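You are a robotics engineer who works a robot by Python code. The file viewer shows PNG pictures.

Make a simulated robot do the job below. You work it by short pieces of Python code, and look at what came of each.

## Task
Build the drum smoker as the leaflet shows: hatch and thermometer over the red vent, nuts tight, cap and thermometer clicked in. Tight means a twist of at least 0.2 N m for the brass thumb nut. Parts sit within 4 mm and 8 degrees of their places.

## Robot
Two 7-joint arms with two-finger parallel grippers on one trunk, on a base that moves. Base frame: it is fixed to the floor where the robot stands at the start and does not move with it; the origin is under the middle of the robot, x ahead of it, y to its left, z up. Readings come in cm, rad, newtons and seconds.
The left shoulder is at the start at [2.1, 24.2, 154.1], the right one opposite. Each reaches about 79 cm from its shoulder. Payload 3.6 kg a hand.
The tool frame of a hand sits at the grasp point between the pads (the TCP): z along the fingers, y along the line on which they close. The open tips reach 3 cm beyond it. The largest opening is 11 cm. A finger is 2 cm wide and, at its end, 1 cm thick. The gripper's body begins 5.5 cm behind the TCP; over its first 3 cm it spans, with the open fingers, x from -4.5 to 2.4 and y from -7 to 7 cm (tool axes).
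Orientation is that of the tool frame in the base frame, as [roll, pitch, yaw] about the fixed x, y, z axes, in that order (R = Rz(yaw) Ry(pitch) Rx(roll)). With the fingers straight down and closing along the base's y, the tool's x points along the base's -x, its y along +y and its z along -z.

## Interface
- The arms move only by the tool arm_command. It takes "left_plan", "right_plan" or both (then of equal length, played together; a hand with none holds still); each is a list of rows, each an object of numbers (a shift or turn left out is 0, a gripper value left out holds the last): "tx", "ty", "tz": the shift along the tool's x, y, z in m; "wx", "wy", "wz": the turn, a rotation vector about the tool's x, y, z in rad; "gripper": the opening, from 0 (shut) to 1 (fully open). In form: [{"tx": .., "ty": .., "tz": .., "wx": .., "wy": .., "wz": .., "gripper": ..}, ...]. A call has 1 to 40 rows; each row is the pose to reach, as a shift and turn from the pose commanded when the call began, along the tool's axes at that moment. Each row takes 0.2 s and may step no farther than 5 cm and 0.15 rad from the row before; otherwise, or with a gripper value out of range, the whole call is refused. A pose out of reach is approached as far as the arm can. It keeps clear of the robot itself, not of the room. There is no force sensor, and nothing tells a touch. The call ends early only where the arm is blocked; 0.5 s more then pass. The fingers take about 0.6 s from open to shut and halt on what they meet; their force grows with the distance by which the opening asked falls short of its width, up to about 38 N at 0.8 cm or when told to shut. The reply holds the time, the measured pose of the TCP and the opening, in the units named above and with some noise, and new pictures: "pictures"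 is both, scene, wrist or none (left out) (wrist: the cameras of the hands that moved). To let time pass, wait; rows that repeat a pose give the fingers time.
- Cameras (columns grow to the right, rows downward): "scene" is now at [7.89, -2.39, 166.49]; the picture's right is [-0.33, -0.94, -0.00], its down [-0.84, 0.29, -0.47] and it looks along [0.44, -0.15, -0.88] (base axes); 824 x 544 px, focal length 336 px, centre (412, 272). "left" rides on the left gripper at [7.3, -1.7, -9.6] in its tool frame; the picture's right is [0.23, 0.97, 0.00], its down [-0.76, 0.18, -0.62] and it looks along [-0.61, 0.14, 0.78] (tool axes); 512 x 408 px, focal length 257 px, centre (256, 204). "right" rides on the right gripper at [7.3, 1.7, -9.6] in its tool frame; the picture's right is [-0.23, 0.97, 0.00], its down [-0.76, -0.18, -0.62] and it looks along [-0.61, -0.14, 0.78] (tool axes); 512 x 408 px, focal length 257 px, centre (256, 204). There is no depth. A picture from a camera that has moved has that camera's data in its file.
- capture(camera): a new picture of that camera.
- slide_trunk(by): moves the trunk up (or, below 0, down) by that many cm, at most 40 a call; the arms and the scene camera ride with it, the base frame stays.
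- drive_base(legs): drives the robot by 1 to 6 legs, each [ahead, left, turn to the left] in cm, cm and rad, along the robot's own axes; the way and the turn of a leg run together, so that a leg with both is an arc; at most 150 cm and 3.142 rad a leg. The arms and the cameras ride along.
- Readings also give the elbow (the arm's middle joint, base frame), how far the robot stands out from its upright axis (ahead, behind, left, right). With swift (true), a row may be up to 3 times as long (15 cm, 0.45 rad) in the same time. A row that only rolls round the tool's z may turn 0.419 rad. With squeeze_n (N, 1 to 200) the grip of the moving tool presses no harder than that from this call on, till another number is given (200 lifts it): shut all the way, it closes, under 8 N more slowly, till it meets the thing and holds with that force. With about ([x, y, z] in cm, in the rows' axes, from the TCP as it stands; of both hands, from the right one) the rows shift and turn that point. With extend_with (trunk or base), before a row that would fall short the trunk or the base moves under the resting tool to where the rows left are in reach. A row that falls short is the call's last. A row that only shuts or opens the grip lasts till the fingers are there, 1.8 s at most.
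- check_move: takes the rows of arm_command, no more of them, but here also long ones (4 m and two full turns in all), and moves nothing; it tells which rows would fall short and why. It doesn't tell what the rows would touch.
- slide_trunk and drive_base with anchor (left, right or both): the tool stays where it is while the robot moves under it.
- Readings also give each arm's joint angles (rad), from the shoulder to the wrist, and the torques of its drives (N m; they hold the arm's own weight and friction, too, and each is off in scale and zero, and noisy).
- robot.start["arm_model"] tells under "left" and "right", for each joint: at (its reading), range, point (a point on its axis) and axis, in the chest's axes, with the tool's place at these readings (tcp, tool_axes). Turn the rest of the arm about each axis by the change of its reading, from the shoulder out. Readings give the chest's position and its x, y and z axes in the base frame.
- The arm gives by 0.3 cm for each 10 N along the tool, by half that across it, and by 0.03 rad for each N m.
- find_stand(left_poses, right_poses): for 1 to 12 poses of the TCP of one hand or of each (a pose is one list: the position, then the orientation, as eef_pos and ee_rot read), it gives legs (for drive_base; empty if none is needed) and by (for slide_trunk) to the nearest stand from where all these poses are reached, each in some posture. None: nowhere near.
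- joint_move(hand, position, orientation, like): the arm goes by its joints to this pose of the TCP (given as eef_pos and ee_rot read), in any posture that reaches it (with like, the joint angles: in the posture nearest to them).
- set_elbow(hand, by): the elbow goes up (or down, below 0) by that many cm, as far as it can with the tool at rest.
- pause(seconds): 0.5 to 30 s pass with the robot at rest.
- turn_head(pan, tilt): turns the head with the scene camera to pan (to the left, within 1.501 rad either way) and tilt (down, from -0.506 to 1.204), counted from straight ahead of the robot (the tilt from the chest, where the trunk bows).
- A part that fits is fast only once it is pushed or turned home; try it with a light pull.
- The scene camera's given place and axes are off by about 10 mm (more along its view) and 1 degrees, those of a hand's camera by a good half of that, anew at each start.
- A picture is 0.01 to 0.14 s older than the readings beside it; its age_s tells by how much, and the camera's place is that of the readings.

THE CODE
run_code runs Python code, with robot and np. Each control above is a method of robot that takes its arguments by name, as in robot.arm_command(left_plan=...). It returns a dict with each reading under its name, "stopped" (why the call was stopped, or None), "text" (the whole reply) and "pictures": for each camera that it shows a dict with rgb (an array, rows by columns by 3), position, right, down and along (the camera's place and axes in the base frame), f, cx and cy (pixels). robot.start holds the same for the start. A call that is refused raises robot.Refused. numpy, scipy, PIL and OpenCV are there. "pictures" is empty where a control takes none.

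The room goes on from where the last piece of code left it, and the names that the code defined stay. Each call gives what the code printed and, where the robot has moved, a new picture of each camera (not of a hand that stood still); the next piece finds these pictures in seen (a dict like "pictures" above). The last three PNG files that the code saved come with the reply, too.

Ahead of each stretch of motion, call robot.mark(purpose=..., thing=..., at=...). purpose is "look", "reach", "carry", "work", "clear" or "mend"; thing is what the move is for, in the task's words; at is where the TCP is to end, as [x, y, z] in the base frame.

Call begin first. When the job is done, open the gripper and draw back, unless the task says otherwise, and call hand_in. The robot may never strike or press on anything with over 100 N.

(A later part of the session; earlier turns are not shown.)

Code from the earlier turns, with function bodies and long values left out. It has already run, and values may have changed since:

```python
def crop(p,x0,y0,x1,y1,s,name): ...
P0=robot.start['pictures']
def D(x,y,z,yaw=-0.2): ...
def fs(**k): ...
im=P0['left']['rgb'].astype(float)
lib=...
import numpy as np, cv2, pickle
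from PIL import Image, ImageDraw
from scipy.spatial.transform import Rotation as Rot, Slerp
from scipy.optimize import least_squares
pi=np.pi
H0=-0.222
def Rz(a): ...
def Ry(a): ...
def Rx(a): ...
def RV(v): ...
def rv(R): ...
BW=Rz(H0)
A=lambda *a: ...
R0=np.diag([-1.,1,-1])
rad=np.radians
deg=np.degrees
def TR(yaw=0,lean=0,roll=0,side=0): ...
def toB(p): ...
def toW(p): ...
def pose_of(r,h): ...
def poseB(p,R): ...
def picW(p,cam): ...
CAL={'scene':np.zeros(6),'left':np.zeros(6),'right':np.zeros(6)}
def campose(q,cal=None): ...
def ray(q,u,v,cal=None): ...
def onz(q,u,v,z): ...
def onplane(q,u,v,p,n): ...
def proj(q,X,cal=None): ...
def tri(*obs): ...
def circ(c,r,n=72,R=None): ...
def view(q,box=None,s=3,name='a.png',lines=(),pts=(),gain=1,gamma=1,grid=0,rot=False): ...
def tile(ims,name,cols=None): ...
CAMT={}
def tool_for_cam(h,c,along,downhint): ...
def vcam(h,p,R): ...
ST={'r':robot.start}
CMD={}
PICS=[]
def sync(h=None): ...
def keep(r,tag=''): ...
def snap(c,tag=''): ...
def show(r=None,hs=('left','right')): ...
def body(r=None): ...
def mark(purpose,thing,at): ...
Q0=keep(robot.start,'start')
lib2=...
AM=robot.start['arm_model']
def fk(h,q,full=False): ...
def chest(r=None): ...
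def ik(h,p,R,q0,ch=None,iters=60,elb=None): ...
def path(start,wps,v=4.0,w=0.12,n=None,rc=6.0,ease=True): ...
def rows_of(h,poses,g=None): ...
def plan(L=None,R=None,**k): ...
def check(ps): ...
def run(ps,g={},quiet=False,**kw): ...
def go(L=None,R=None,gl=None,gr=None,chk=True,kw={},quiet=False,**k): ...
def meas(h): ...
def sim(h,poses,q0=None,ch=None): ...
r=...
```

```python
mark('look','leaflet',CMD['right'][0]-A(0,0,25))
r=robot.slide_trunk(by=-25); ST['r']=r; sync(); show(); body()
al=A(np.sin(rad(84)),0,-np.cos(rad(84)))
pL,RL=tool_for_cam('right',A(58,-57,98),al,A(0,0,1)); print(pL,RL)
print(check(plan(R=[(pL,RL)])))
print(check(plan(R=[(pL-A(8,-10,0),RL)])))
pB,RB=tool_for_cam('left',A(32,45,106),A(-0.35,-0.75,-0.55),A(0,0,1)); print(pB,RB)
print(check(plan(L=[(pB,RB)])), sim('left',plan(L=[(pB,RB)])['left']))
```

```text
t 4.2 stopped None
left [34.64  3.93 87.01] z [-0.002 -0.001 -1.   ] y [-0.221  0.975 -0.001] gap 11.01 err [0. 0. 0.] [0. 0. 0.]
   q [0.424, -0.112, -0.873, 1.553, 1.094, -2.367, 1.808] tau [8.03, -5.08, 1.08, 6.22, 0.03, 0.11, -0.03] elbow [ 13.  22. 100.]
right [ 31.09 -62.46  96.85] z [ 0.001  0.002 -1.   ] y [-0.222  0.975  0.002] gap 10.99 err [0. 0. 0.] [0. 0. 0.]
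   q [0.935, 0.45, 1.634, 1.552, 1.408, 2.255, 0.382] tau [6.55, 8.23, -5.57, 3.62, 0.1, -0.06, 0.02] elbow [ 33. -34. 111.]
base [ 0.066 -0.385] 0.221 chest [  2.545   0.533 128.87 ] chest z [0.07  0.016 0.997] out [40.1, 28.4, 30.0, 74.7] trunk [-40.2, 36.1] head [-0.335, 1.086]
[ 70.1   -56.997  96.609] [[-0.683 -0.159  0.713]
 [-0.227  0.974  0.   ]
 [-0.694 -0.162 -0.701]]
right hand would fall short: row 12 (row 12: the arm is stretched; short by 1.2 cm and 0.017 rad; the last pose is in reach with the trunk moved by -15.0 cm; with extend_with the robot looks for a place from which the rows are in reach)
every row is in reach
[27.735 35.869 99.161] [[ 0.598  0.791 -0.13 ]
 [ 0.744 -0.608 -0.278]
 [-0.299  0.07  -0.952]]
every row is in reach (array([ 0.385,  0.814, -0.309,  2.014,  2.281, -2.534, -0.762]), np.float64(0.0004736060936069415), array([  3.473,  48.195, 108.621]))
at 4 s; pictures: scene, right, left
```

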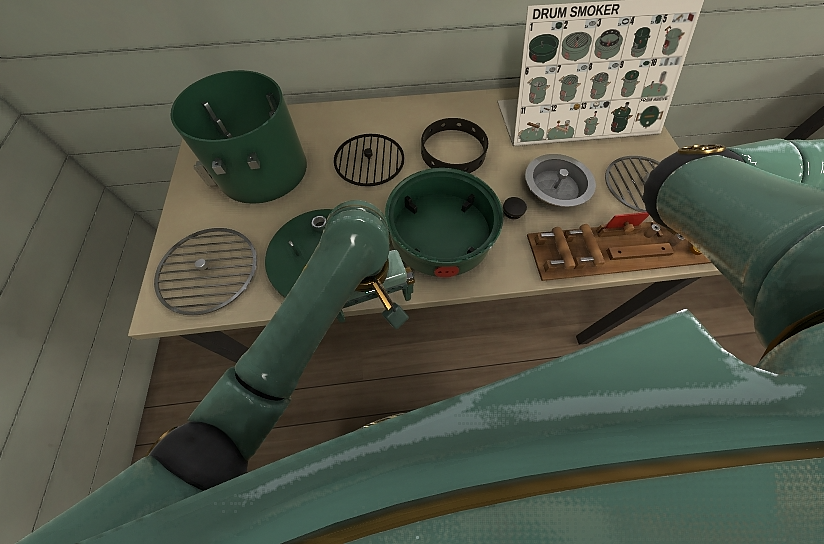

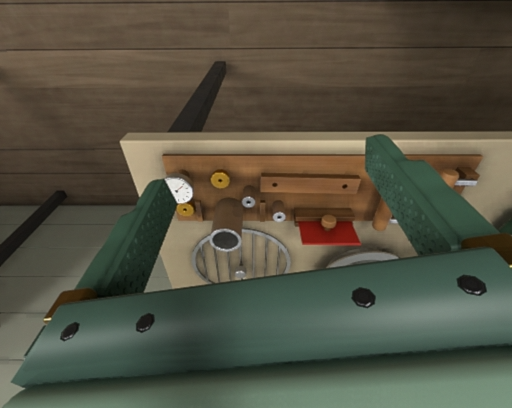

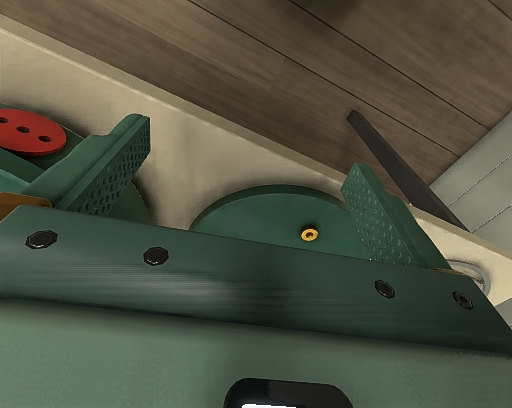

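```python
pL,RL=tool_for_cam('right',A(55.5,-55.5,99),A(np.sin(rad(83)),-0.03,-np.cos(rad(83))),A(0,0,1))
pB,RB=tool_for_cam('left',A(34,45,106),A(-0.22,-0.78,-0.55),A(0,0,1))
mark('look','leaflet',pL)
go(L=[(pB,RB)],R=[(pL,RL)],w=0.13)
Q1={c:snap(c,'leaf') for c in('scene','left','right')}
view(Q1['right'],(40,0,470,290),3.2,'a.png',rot=True)
view(Q1['left'],None,2,'b.png',rot=True,gamma=.7);
```

```text
t 8.7 stopped None
left [31.29 35.32 98.95] z [-0.081 -0.285 -0.955] y [ 0.877 -0.475  0.068] gap 11.01 err [ 0.01 -0.05 -0.11] [ 0.09 -0.05 -0.13]
   q [0.483, 0.773, -0.384, 1.929, 2.171, -2.436, -0.695] tau [8.64, 6.03, 5.53, 3.95, 0.2, 0.31, 0.02] elbow [  6.  48. 109.]
right [ 67.53 -55.93  97.35] z [ 0.699 -0.027 -0.715] y [-0.128  0.978 -0.163] gap 10.99 err [-0.04 -0.07 -0.05] [-0.21  0.1  -0.29]
   q [1.215, 0.447, 1.628, 0.747, 2.349, 1.206, 1.311] tau [13.19, 5.01, -3.86, 2.59, 0.64, 0.02, -0.08] elbow [ 37. -33. 117.]
at 9 s; pictures: scene, right, left, a.png, b.png
```

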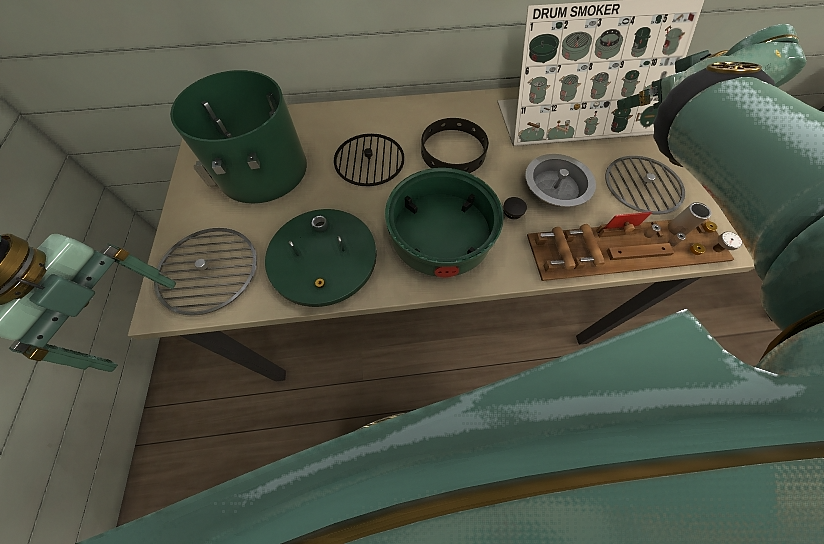

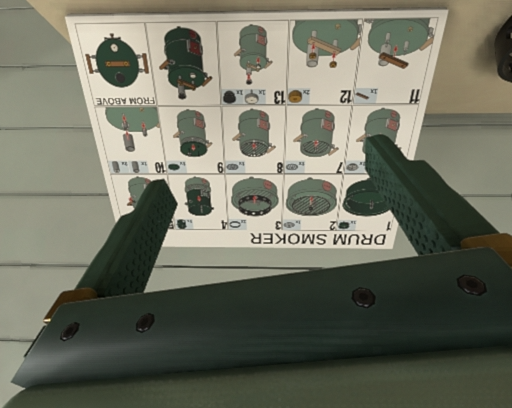

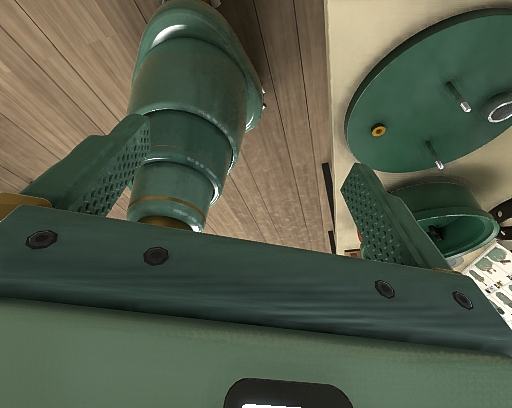

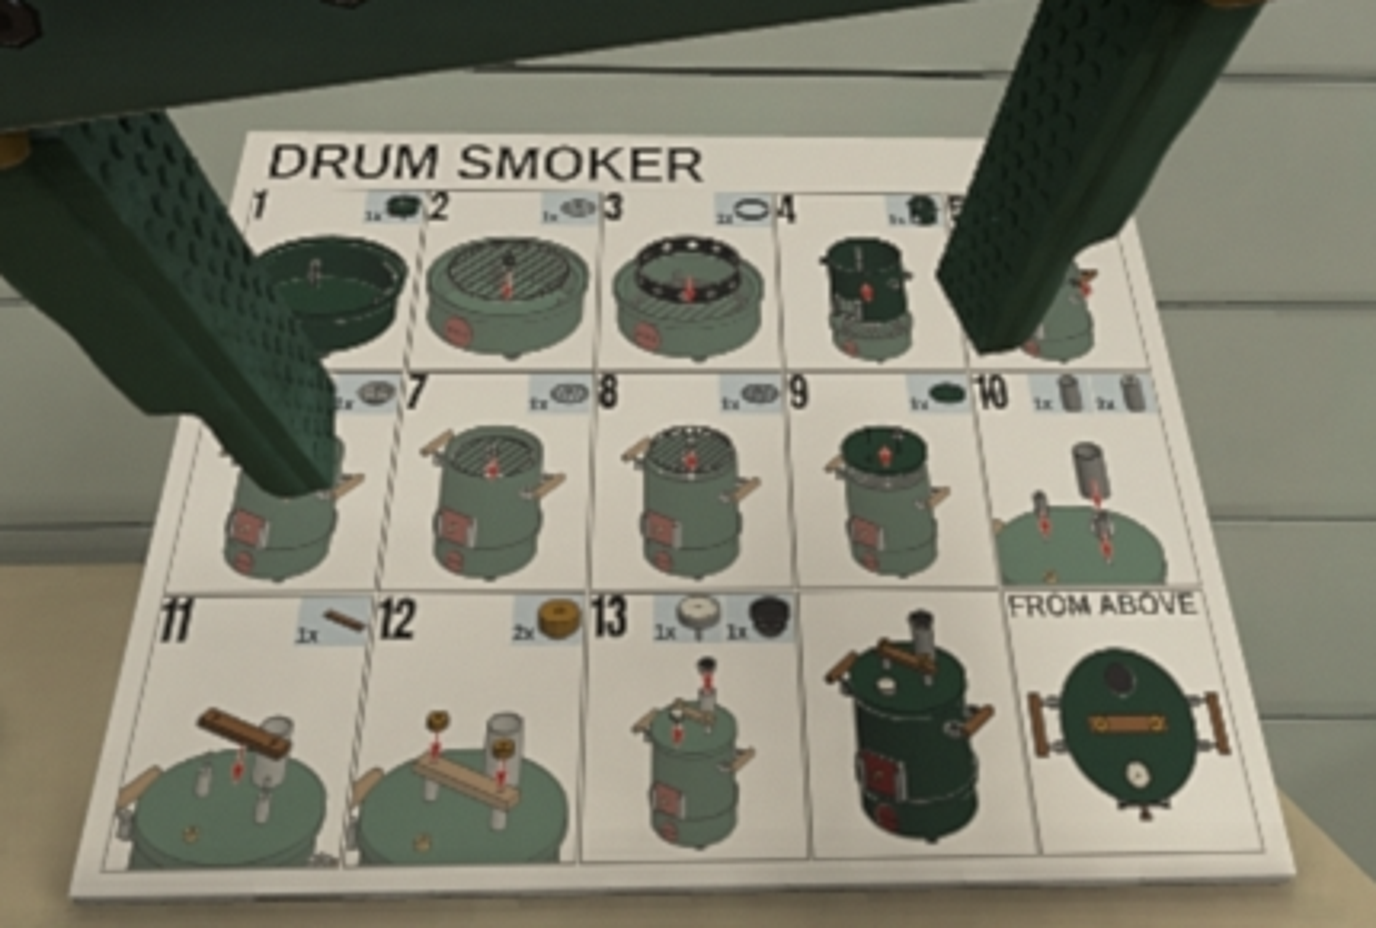

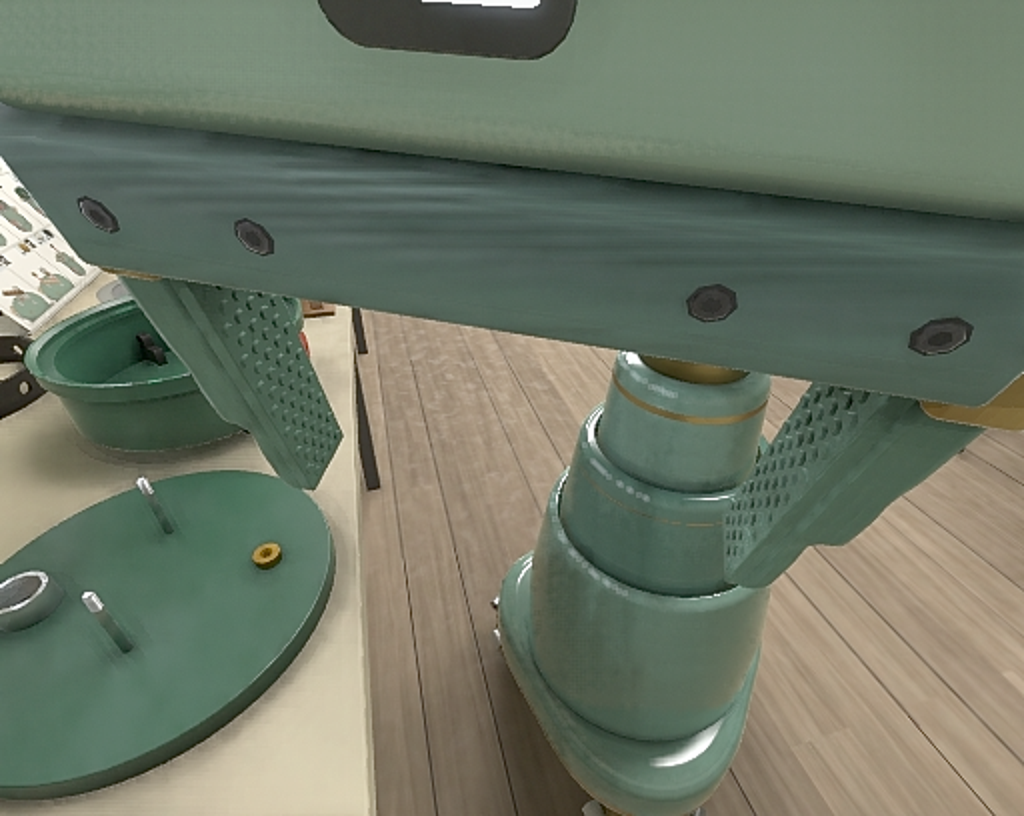

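```python
for u,v in((209,205),(223,185),(235,160),(246,120),(263,100),(127,215),(130,110)):
    print((u,v),onplane(Q1['left'],u,v,A(0,0,0),A(0.3,1,0)))
print(onz(Q1['left'],266,98,5),onz(Q1['left'],215,2,5))
print('legs',onz(Q1['scene'],282,378,0),onz(Q1['scene'],580,341,0))
def avg(c,n=6):
    qs=[snap(c) for i in range(n)]; q=dict(qs[-1]); q['rgb']=np.mean([x['rgb'] for x in qs],0)
    q['p0']=np.mean([x['p0'] for x in qs],0); q['R0']=Rot.from_matrix([x['R0'] for x in qs]).mean().as_matrix()
    print(c,'sd pos',np.std([x['p0'] for x in qs],0),'sd rot',deg(np.std([rv(x['R0']@q['R0'].T) for x in qs],0)))
    del PICS[-n:]; q['id']=len(PICS); PICS.append(q); return q
Q1={c:avg(c) for c in('scene','left','right')}
src=np.float32([[393,249],[132,246.5],[65.5,16],[448,9.5]]); dst=np.float32([[0,0],[1500,0],[1500,1200],[0,1200]])
Hm=cv2.getPerspectiveTransform(src,dst)
w=cv2.warpPerspective(Q1['right']['rgb'].astype(np.float32),Hm,(1500,1200),flags=cv2.INTER_CUBIC)
w=w+1.2*(w-cv2.GaussianBlur(w,(0,0),4))
Image.fromarray(np.clip(w*1.2,0,255).astype(np.uint8)).save('a.png')
view(Q1['scene'],(160,60,520,320),4,'b.png',gamma=.7,grid=20)
view(Q1['scene'],(490,130,760,300),5,'c.png',gamma=.8,grid=20);
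```

```text
(209, 205) [ 8.723 -2.617 70.359]
(223, 185) [11.594 -3.478 64.041]
(235, 160) [14.201 -4.26  55.084]
(246, 120) [16.802 -5.041 37.601]
(263, 100) [22.161 -6.648 26.837]
(127, 215) [-9.69   2.907 73.445]
(130, 110) [-19.477   5.843  33.341]
[ 20.35  -20.316   5.   ] [12.729 17.575  5.   ]
legs [42.75 49.82  0.  ] [ 43.837 -76.006   0.   ]
scene sd pos [0. 0. 0.] sd rot [0. 0. 0.]
left sd pos [0. 0. 0.] sd rot [0. 0. 0.]
right sd pos [0. 0. 0.] sd rot [0. 0. 0.]
at 9 s; pictures: a.png, b.png, c.png
```

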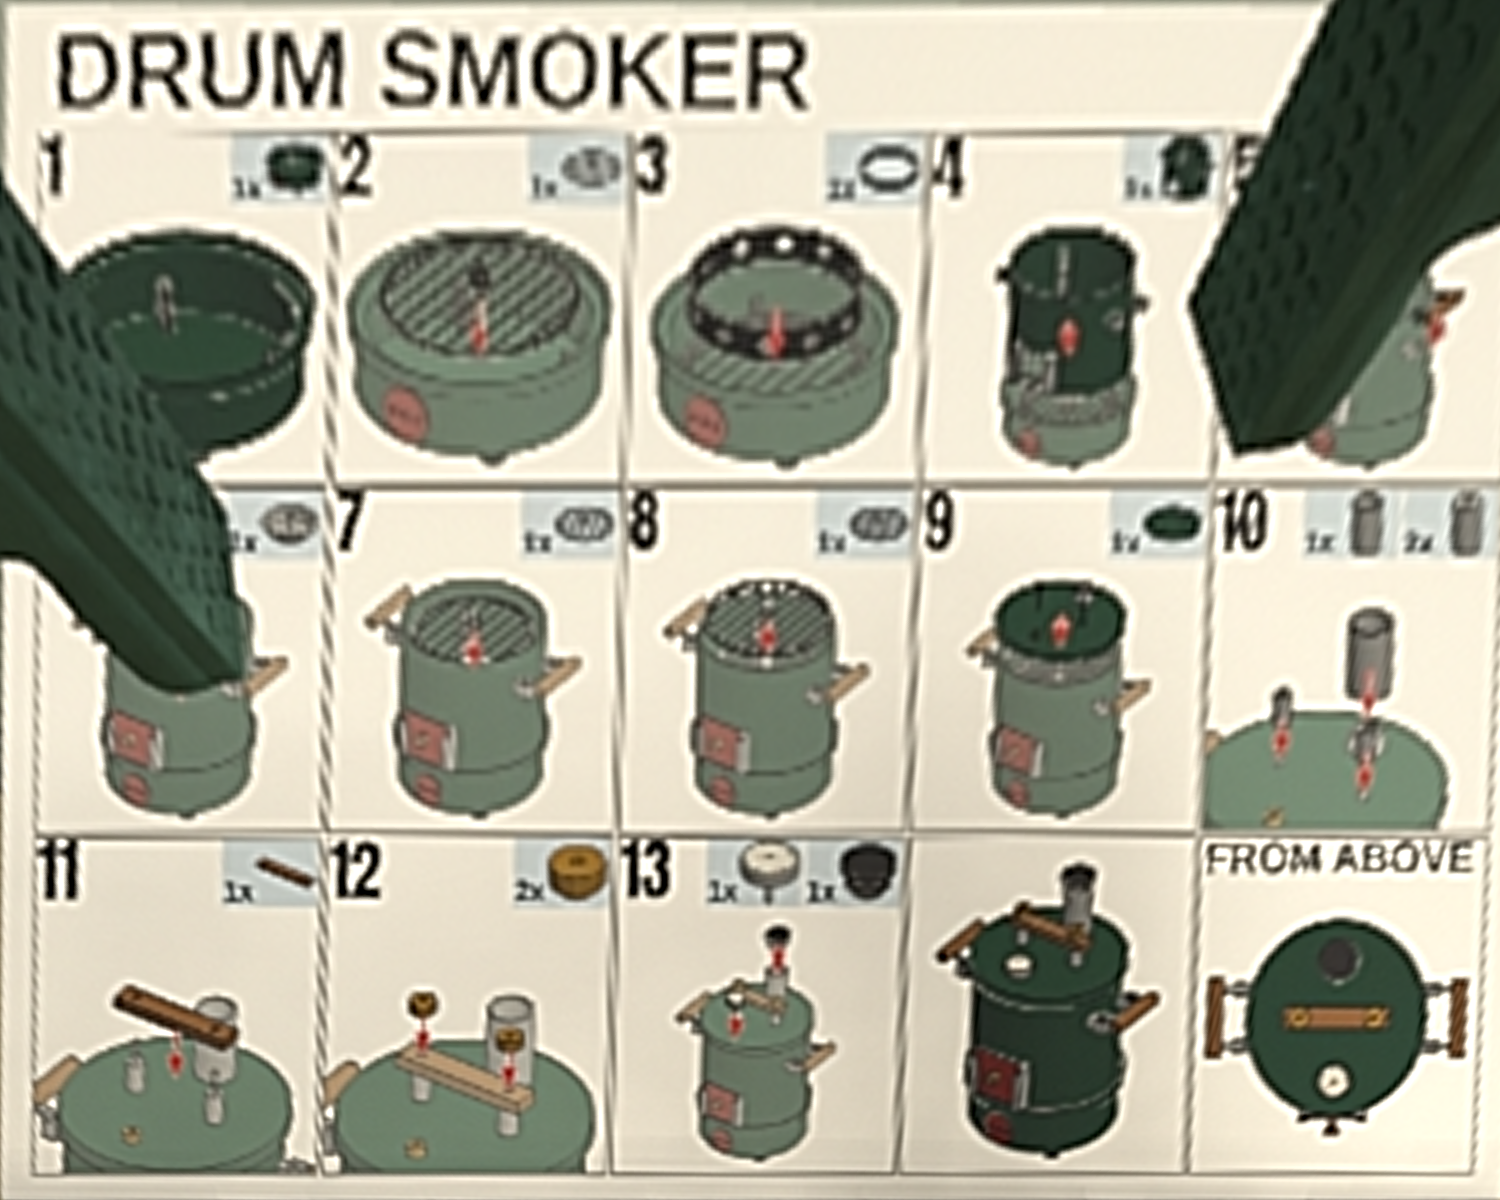

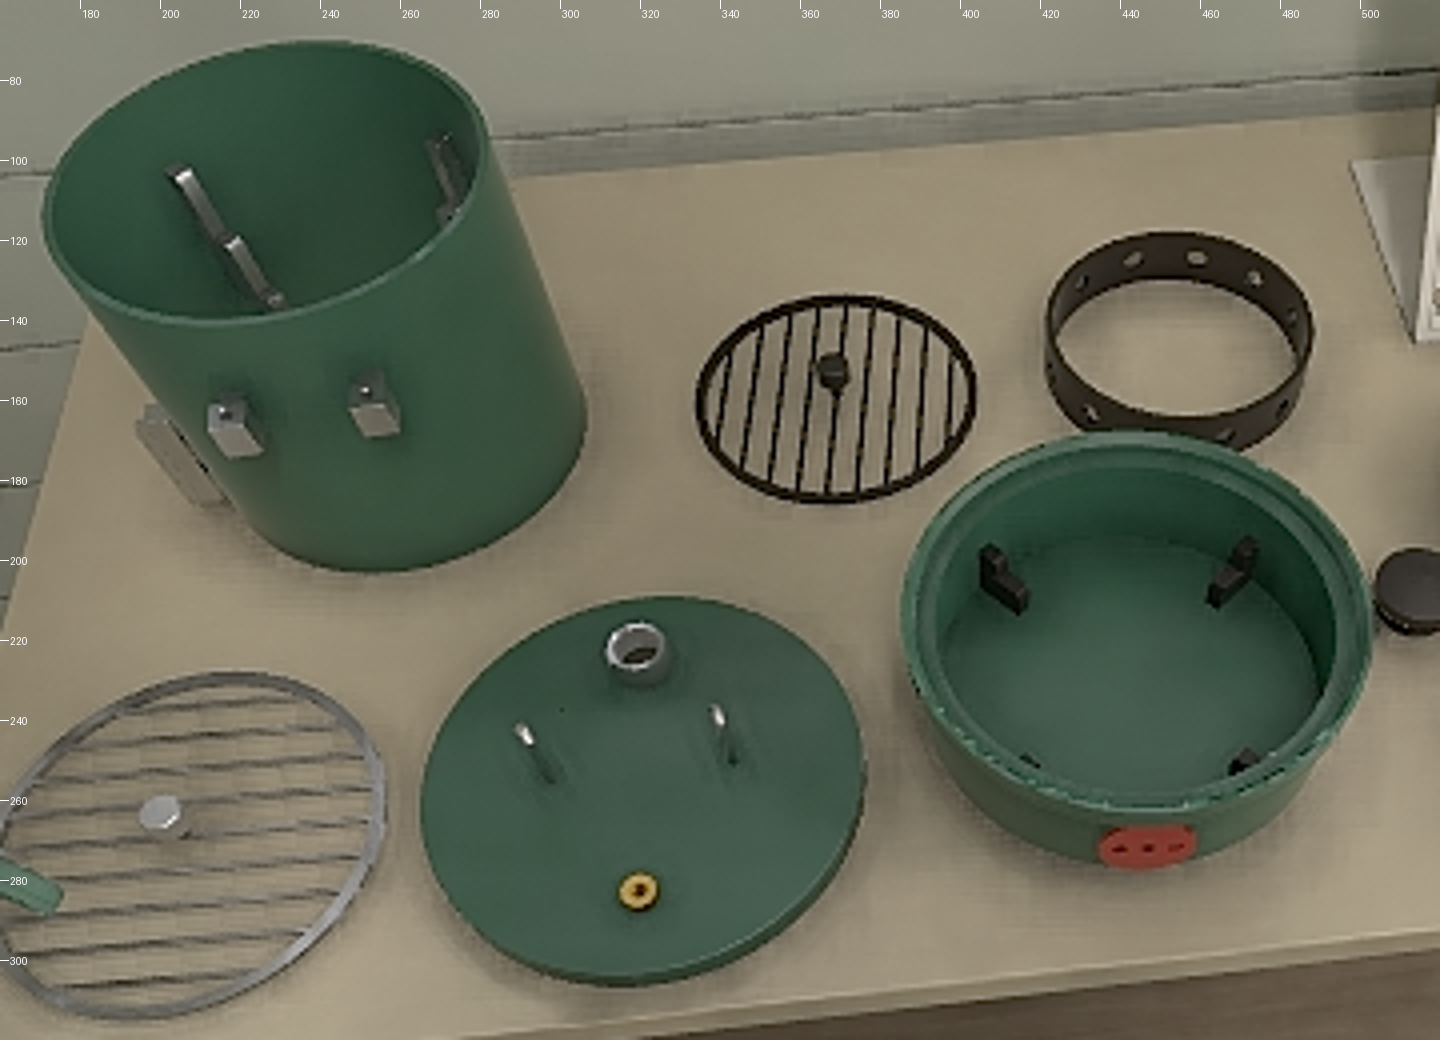

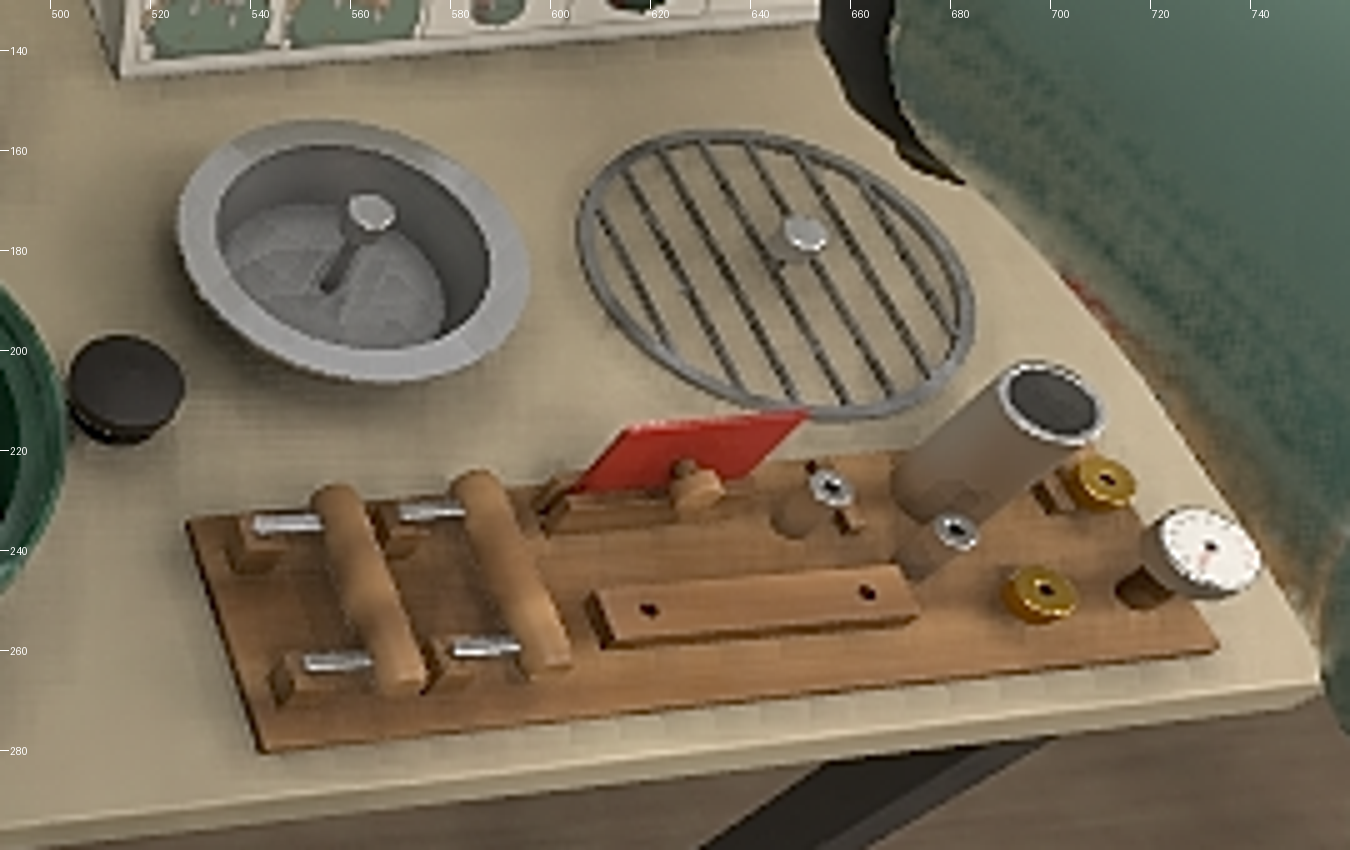

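```python
mark('reach','charcoal grate',A(55,16,99))
r=robot.drive_base(legs=[[15.5,-13.4,-0.222]],anchor='right'); ST['r']=r; print([l for l in r['text'].split('\n') if 'reach' in l or 'bump' in l]); show(); body(); sync()
Q2a=keep(r,'afterdrive')
r=robot.turn_head(pan=0,tilt=0.95); ST['r']=r; body()
Q2={c:avg(c,4) for c in('scene','left','right')}
```

```text
[]
t 13.3 stopped None
left [54.89 16.29 99.  ] z [-0.141 -0.262 -0.955] y [ 0.754 -0.653  0.068] gap 11.01 err [ 23.61 -19.08  -0.06] [ -0.01   0.01 -12.56]
   q [0.483, 0.771, -0.382, 1.929, 2.169, -2.435, -0.695] tau [8.9, 6.27, 5.83, 4.12, 0.23, 0.23, -0.04] elbow [ 33.  34. 109.]
right [ 67.51 -55.35  97.31] z [ 0.702 -0.026 -0.712] y [-0.129  0.978 -0.163] gap 10.99 err [-0.05  0.51 -0.09] [-0.23 -0.14 -0.19]
   q [1.133, -0.368, 1.557, 1.791, 2.34, 1.682, 0.909] tau [13.2, 1.58, -6.24, 3.03, 0.68, 0.2, -0.01] elbow [ 48. -27. 114.]
base [ 17.022 -11.238] 0.0010000000000000009 chest [ 19.32  -11.427 128.9  ] chest z [0.072 0.    0.997] out [54.3, 32.4, 53.0, 51.3] trunk [-40.2, 36.1] head [-0.335, 1.086]
base [ 17.01 -11.23] 0.0010000000000000009 chest [ 19.375 -11.445 128.89 ] chest z [0.072 0.    0.997] out [54.3, 32.3, 53.0, 51.3] trunk [-40.2, 36.1] head [-0.002, 0.949]
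scene sd pos [0. 0. 0.] sd rot [0. 0. 0.]
left sd pos [0. 0. 0.] sd rot [0. 0. 0.]
right sd pos [0. 0. 0.] sd rot [0. 0. 0.]
at 15 s; pictures: scene, right, left
```

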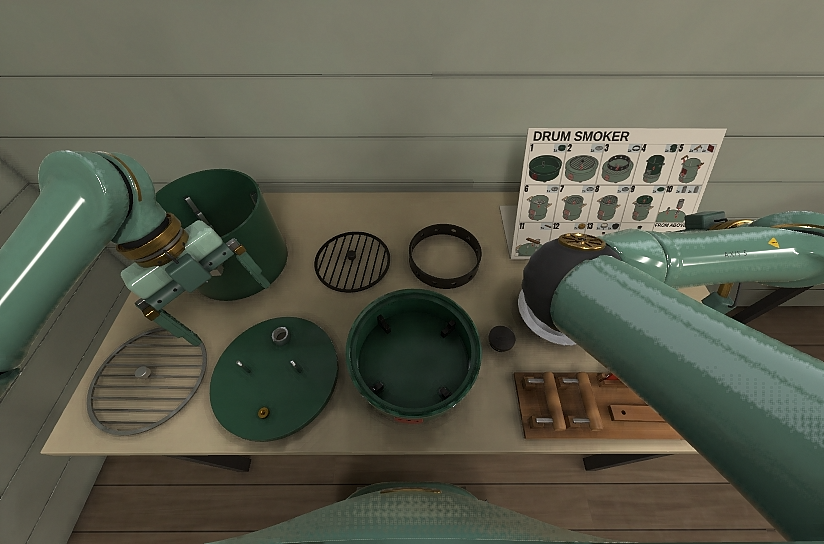

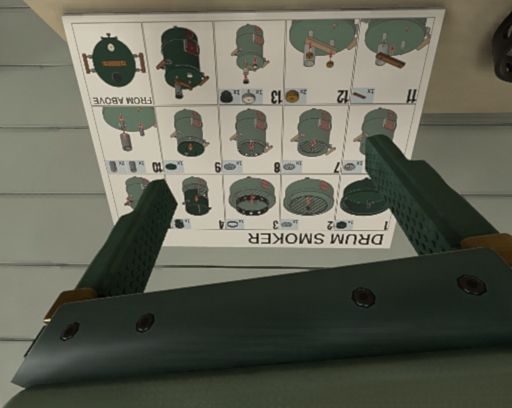

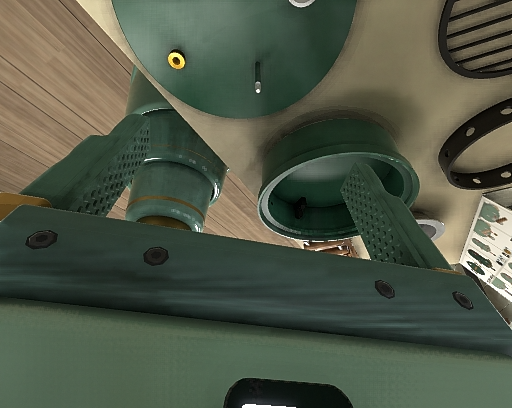

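```python
def patches(items,name,h=8,s=14,cols=6,gamma=.75):
    ims=[]
    for lab,q,u,v in items:
        x0,y0=int(round(u))-h,int(round(v))-h
        c=view(q,(x0,y0,x0+2*h,y0+2*h),s,None,gamma=gamma); d=ImageDraw.Draw(c)
        X,Y=(u-x0)*s,(v-y0)*s
        for k in range(-h,h+1,2):
            d.point([(X+k*s,Y),(X,Y+k*s),(X+k*s+1,Y),(X,Y+k*s+1),(X+k*s,Y+1),(X+1,Y+k*s)],fill='cyan')
        d.line([X-4,Y,X+4,Y],fill='red'); d.line([X,Y-4,X,Y+4],fill='red')
        d.text((2,2),f'{lab} {u:.1f},{v:.1f}',fill='yellow'); d.rectangle([0,0,c.width-1,c.height-1],outline='black'); ims.append(c)
    tile(ims,name,cols)
IM={'s0':Q0['scene'],'l0':Q0['left'],'r0':Q0['right'],'s1':Q1['scene'],'l1':Q1['left'],'r1':Q1['right'],'s2':Q2['scene'],'l2':Q2['left'],'r2':Q2['right']}
OBS={
'brass':dict(s0=(339,312),l0=(287.3,140),s1=(319.7,282.4),l1=(378.5,130.5),s2=(263.5,412),l2=(176,60)),
'studR':dict(l0=(245.3,174.5),s1=(339,237.5),l1=(441,166),s2=(292,362.5),l2=(258,90)),
'studL':dict(l0=(291.5,193.5),s1=(290.5,242.5),l1=(466.5,108),s2=(238.5,362)),
'FL':dict(s0=(198,352),l0=(449.5,183),s1=(128.5,334),s2=(40.5,453)),
'lfBL':dict(s0=(490,197),r0=(343,235),s1=(514,145),r1=(448.5,9.5),s2=(510.5,259),r2=(446,9)),
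'lfBR':dict(s0=(607,187),r0=(208,234),r1=(65.5,16),r2=(62,15)),
'lfTL':dict(s0=(497,100),s1=(528,6),r1=(393,249),s2=(528,128),r2=(391,249)),
}
it=[(n+':'+k,IM[k],*uv) for n,o in OBS.items() for k,uv in o.items()]
patches(it,'a.png',cols=7,s=13)
OBS2={
'therm':dict(s0=(648.5,279),r0=(206,120),s1=(732,239.3)),
'nutA':dict(s0=(625,285),r0=(233.3,115.7),s1=(699,248)),
'nutB':dict(s0=(636.5,266.5),r0=(209,139.3),s1=(711.5,226)),
'holeL':dict(s0=(565.4,287.6),r0=(314.5,121),s1=(619.8,252),s2=(623,412)),
'holeR':dict(s0=(598.4,285),r0=(268.8,119.6),s1=(663.6,248.6)),
'spA':dict(s0=(611.8,275.8),r0=(251.6,130.4),s1=(681,236)),
'spB':dict(s0=(593.2,269),r0=(271.8,142.4),s1=(656,227.4)),
'pank':dict(s0=(525.5,225),r0=(333.6,205.6),s1=(564.4,172.4)),
'g2k':dict(s0=(594.2,226),r0=(245.4,195),s1=(651,176.6)),
'bdFL':dict(s0=(506,309.3),r0=(402.3,99.3),s1=(542.5,280.3),s2=(525,438)),
'bdFR':dict(s0=(652,293.5),r0=(196.3,99.2),s1=(734,260)),
}
it=[(n+':'+k,IM[k],*uv) for n,o in OBS2.items() for k,uv in o.items()]
patches(it,'b.png',cols=7,s=13)
```

```text
at 15 s; pictures: a.png, b.png
```

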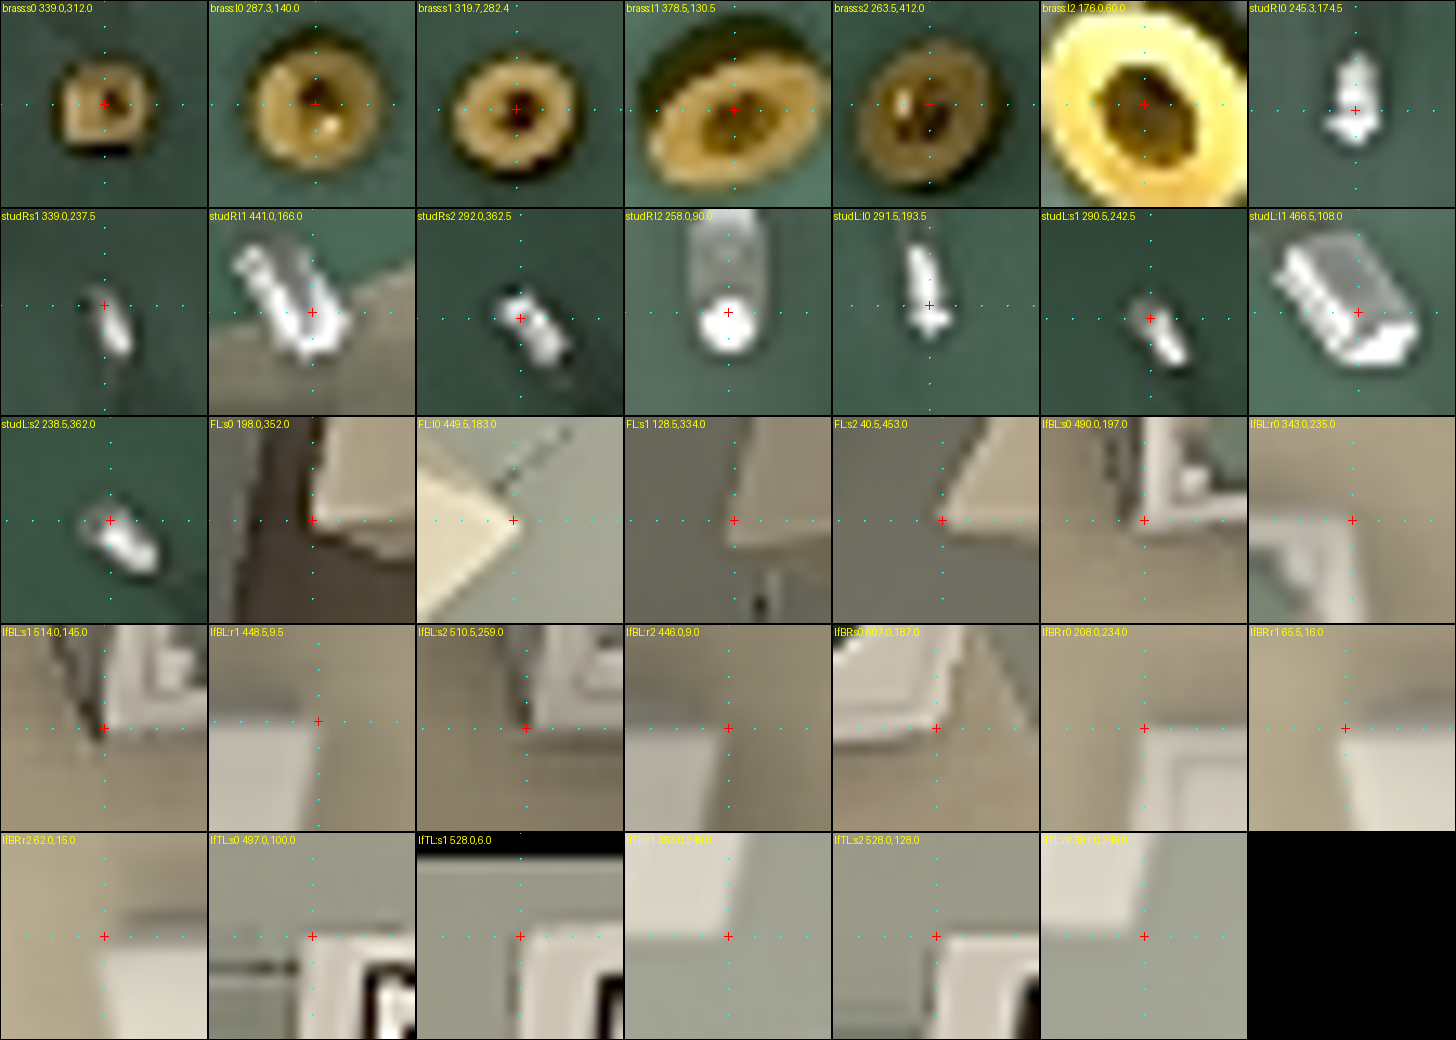

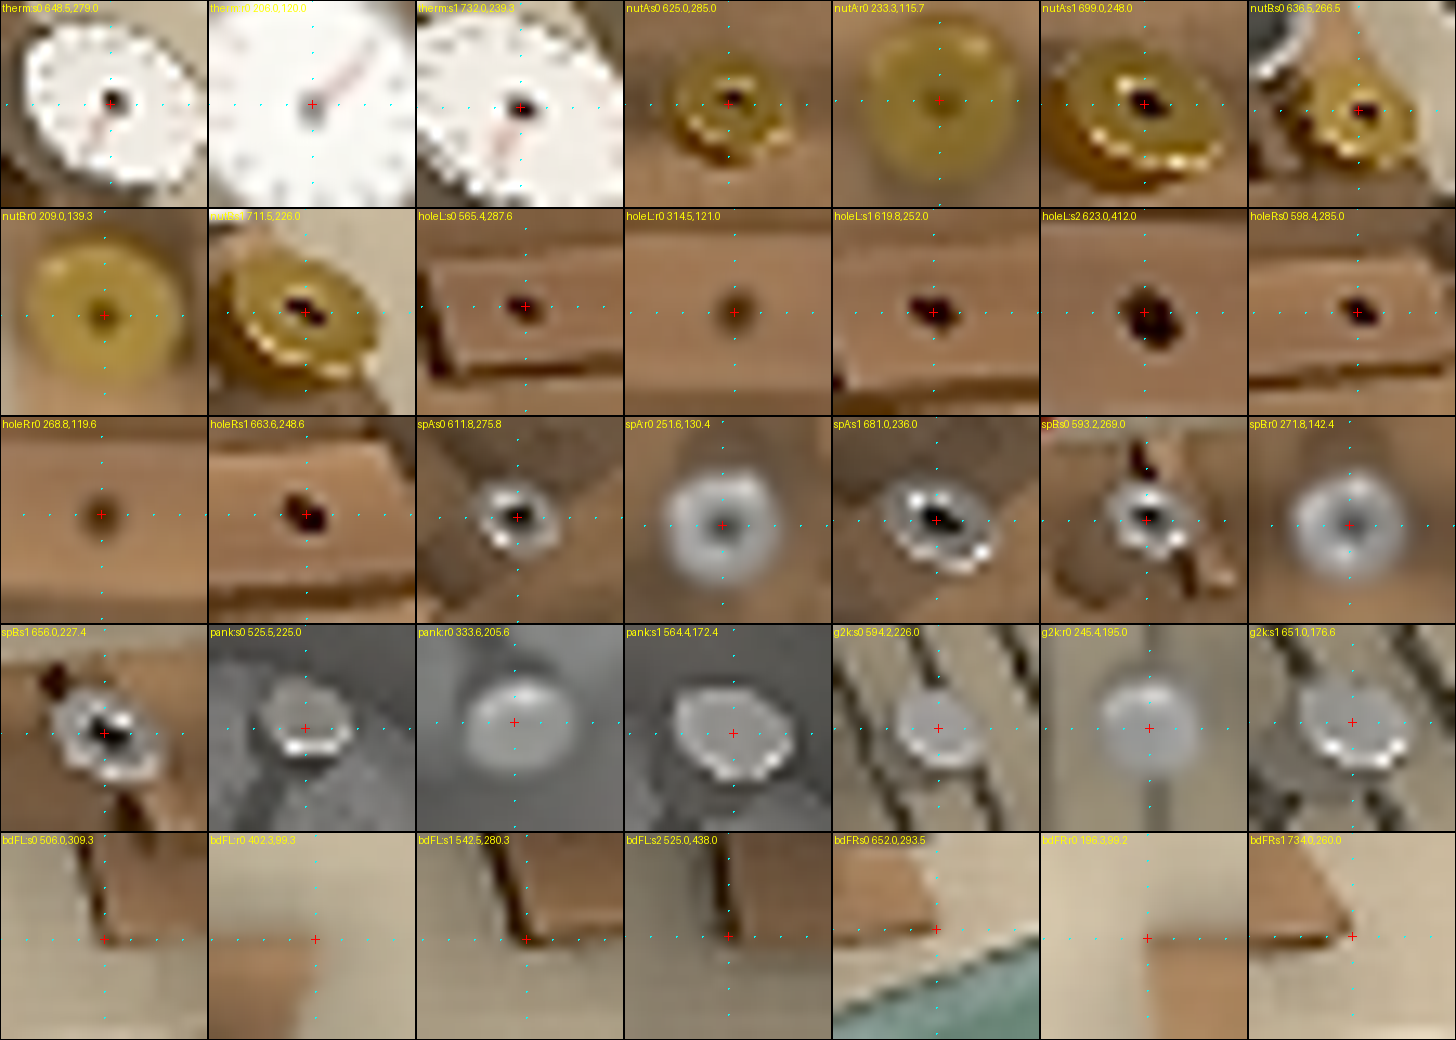

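```python
OBS={
'brass':dict(s0=(339.1,311.9),l0=(287.5,140.2),s1=(319.6,282.7),l1=(378.9,131.3),s2=(263.3,412.6),l2=(176.2,60.9)),
'studR':dict(l0=(245.2,175.6),s1=(338.5,237.3),l1=(441.3,167.2),s2=(291.7,362.0),l2=(258,91.0)),
'studL':dict(l0=(291.6,194.3),s1=(290.2,242.3),l1=(468.3,110.2),s2=(237.7,362.3)),
'FL':dict(s0=(198,352.3),l0=(450.4,183.2),s1=(127.9,335.9),s2=(40,453.6)),
'lfBL':dict(s0=(489.6,197.7),r0=(343,234.8),s1=(513.9,145.4),r1=(448.8,9.9),s2=(510.9,259.2),r2=(445.5,9.5)),
'lfBR':dict(s0=(607.2,187),r0=(207.7,234),r1=(64.9,16.5),r2=(61.1,15.8)),
'lfTL':dict(s0=(496.3,100),s1=(528,5.5),r1=(392.7,249),s2=(528.6,127.9),r2=(389.8,248.5)),
'therm':dict(s0=(648.8,278.9),r0=(206,120.3),s1=(732.1,239.3)),
'nutA':dict(s0=(625.3,284.7),r0=(233.4,115.8),s1=(699.2,247.9)),
'nutB':dict(s0=(636.9,266.5),r0=(209,139.3),s1=(711.5,226)),
'holeL':dict(s0=(565.4,287.8),r0=(314.6,121),s1=(619.8,252),s2=(623.3,412.6)),
'holeR':dict(s0=(598.5,285),r0=(268.8,119.6),s1=(663.6,248.6)),
'spA':dict(s0=(611.8,275.8),r0=(251.6,130.4),s1=(681.2,236.1)),
'spB':dict(s0=(593.3,268.8),r0=(271.8,142.4),s1=(656.2,227.4)),
'pank':dict(s0=(525.7,224.4),r0=(333.9,205.9),s1=(564.3,172.4)),
'g2k':dict(s0=(594.2,226),r0=(245.4,195),s1=(651,176.6)),
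'bdFL':dict(s0=(506.3,309.3),r0=(402.5,99.3),s1=(543,280.1),s2=(525.5,438.3)),
'bdFR':dict(s0=(652,293.5),r0=(196.1,99.4),s1=(733.8,259.7)),
}
STAND={k:(1 if k[1]=='2' else 0) for k in IM}
def BA(OBS,IM,STAND,ref=1,sp=0.04,sr=0.07,spx=0.4,extra=None,verbose=True):
    names=list(OBS); keys=sorted({k for o in OBS.values() for k in o}); cams=['scene','left','right']
    stands=sorted({STAND.get(k,ref) for k in keys}-{ref})
    X0=np.array([tri(*[(IM[k],*uv) for k,uv in OBS[n].items()])[0] for n in names])
    x0=np.r_[np.concatenate([CAL[c] for c in cams]),np.zeros(6*len(keys)),np.zeros(3*len(stands)),X0.ravel()]
    def unpack(x):
        cal={c:x[6*i:6*i+6] for i,c in enumerate(cams)}; o=18
        pn={k:x[o+6*i:o+6*i+6] for i,k in enumerate(keys)}; o+=6*len(keys)
        so={s:x[o+3*i:o+3*i+3] for i,s in enumerate(stands)}; o+=3*len(stands)
        return cal,pn,so,dict(zip(names,x[o:].reshape(-1,3)))
    def qq(k,pn,so):
        q=dict(IM[k]); p=q['p0']+pn[k][:3]; R=RV(pn[k][3:])@q['R0']; s=STAND.get(k,ref)
        if s!=ref: Rs=Rz(so[s][2]); p=Rs@p+A(so[s][0],so[s][1],0); R=Rs@R
        q['p0'],q['R0']=p,R; return q
    def res(x,detail=False):
        cal,pn,so,X=unpack(x); out=[]; det={}
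        for k in keys:
            q=qq(k,pn,so); ns=[n for n in names if k in OBS[n]]
            e=proj(q,np.array([X[n] for n in ns]),cal)-np.array([OBS[n][k] for n in ns]); out.append(e.ravel()/spx)
            det[k]={n:tuple(ee.round(1)) for n,ee in zip(ns,e) if np.abs(ee).max()>.6}
            out.append(pn[k][:3]/sp); out.append(pn[k][3:]/rad(sr))
        for c in cams:
            s=1 if c=='scene' else .55; out.append(cal[c][:3]/(A(.6,.6,1.0)*s)); out.append(cal[c][3:]/rad(.7*s))
        for s in stands: out.append(so[s]/A(.5,.5,rad(.4)))
        if extra: out.append(extra(cal,X))
        return det if detail else np.concatenate(out)
    s=least_squares(res,x0,loss='soft_l1',f_scale=2.); cal,pn,so,X=unpack(s.x)
    sd=np.sqrt(np.diag(np.linalg.inv(s.jac.T@s.jac))); cs,_,ss,Xs=unpack(sd)
    if verbose:
        print('cost',2*s.cost,'n',len(s.fun)-len(x0))
        for c in cams: print(c,cal[c][:3].round(2),deg(cal[c][3:]).round(2),'sd',cs[c][:3].round(2),deg(cs[c][3:]).round(2))
        for k in stands: print('stand',k,so[k][:2].round(2),deg(so[k][2]).round(2),'sd',ss[k][:2].round(2))
        for n in names: print(' ',n,X[n].round(2),'sd',Xs[n].round(2))
        print({k:{n:tuple(map(float,e)) for n,e in v.items()} for k,v in res(s.x,True).items() if v})
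    return cal,X,{k:qq(k,pn,so) for k in keys}
cal,X,QA=BA(OBS,IM,STAND)
CAL.update(cal)
```

```text
cost 18.575172939879188 n 84
scene [ 0.12 -0.11  1.53] [-0.28  0.13  0.2 ] sd [0.21 0.25 0.18] [0.14 0.17 0.16]
left [0.17 0.28 0.38] [-0.34  0.26  0.02] sd [0.17 0.26 0.26] [0.29 0.21 0.18]
right [-0.2   0.01  0.09] [-0.12 -0.   -0.26] sd [0.23 0.22 0.18] [0.21 0.17 0.18]
stand 0 [ 0.07 -0.11] -0.0 sd [0.08 0.13]
  brass [44.73 15.42 76.48] sd [0.11 0.1  0.3 ]
  studR [52.46 10.49 81.09] sd [0.1 0.1 0.3]
  studL [52.43 20.41 81.09] sd [0.13 0.12 0.29]
  FL [38.53 54.15 74.04] sd [0.21 0.26 0.47]
  lfBL [ 81.   -36.17  74.89] sd [0.25 0.17 0.24]
  lfBR [ 81.02 -78.16  74.67] sd [0.32 0.33 0.38]
  lfTL [ 96.   -36.21 100.77] sd [0.25 0.19 0.19]
  therm [ 43.5  -73.35  78.83] sd [0.23 0.26 0.35]
  nutA [ 43.49 -67.85  76.32] sd [0.22 0.25 0.34]
  nutB [ 48.83 -73.73  76.29] sd [0.24 0.27 0.36]
  holeL [ 44.72 -50.23  76.02] sd [0.2  0.21 0.29]
  holeR [ 44.42 -60.22  76.03] sd [0.21 0.23 0.31]
  spA [ 46.15 -63.97  77.75] sd [0.22 0.24 0.32]
  spB [ 48.98 -59.49  77.78] sd [0.21 0.23 0.3 ]
  pank [ 65.56 -43.03  79.77] sd [0.23 0.19 0.27]
  g2k [ 64.16 -65.86  76.99] sd [0.25 0.26 0.32]
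  bdFL [ 40.66 -31.95  74.63] sd [0.19 0.18 0.29]
  bdFR [ 40.52 -75.73  74.65] sd [0.24 0.28 0.38]
{}
at 15 s; pictures: none, as the robot has not moved
```

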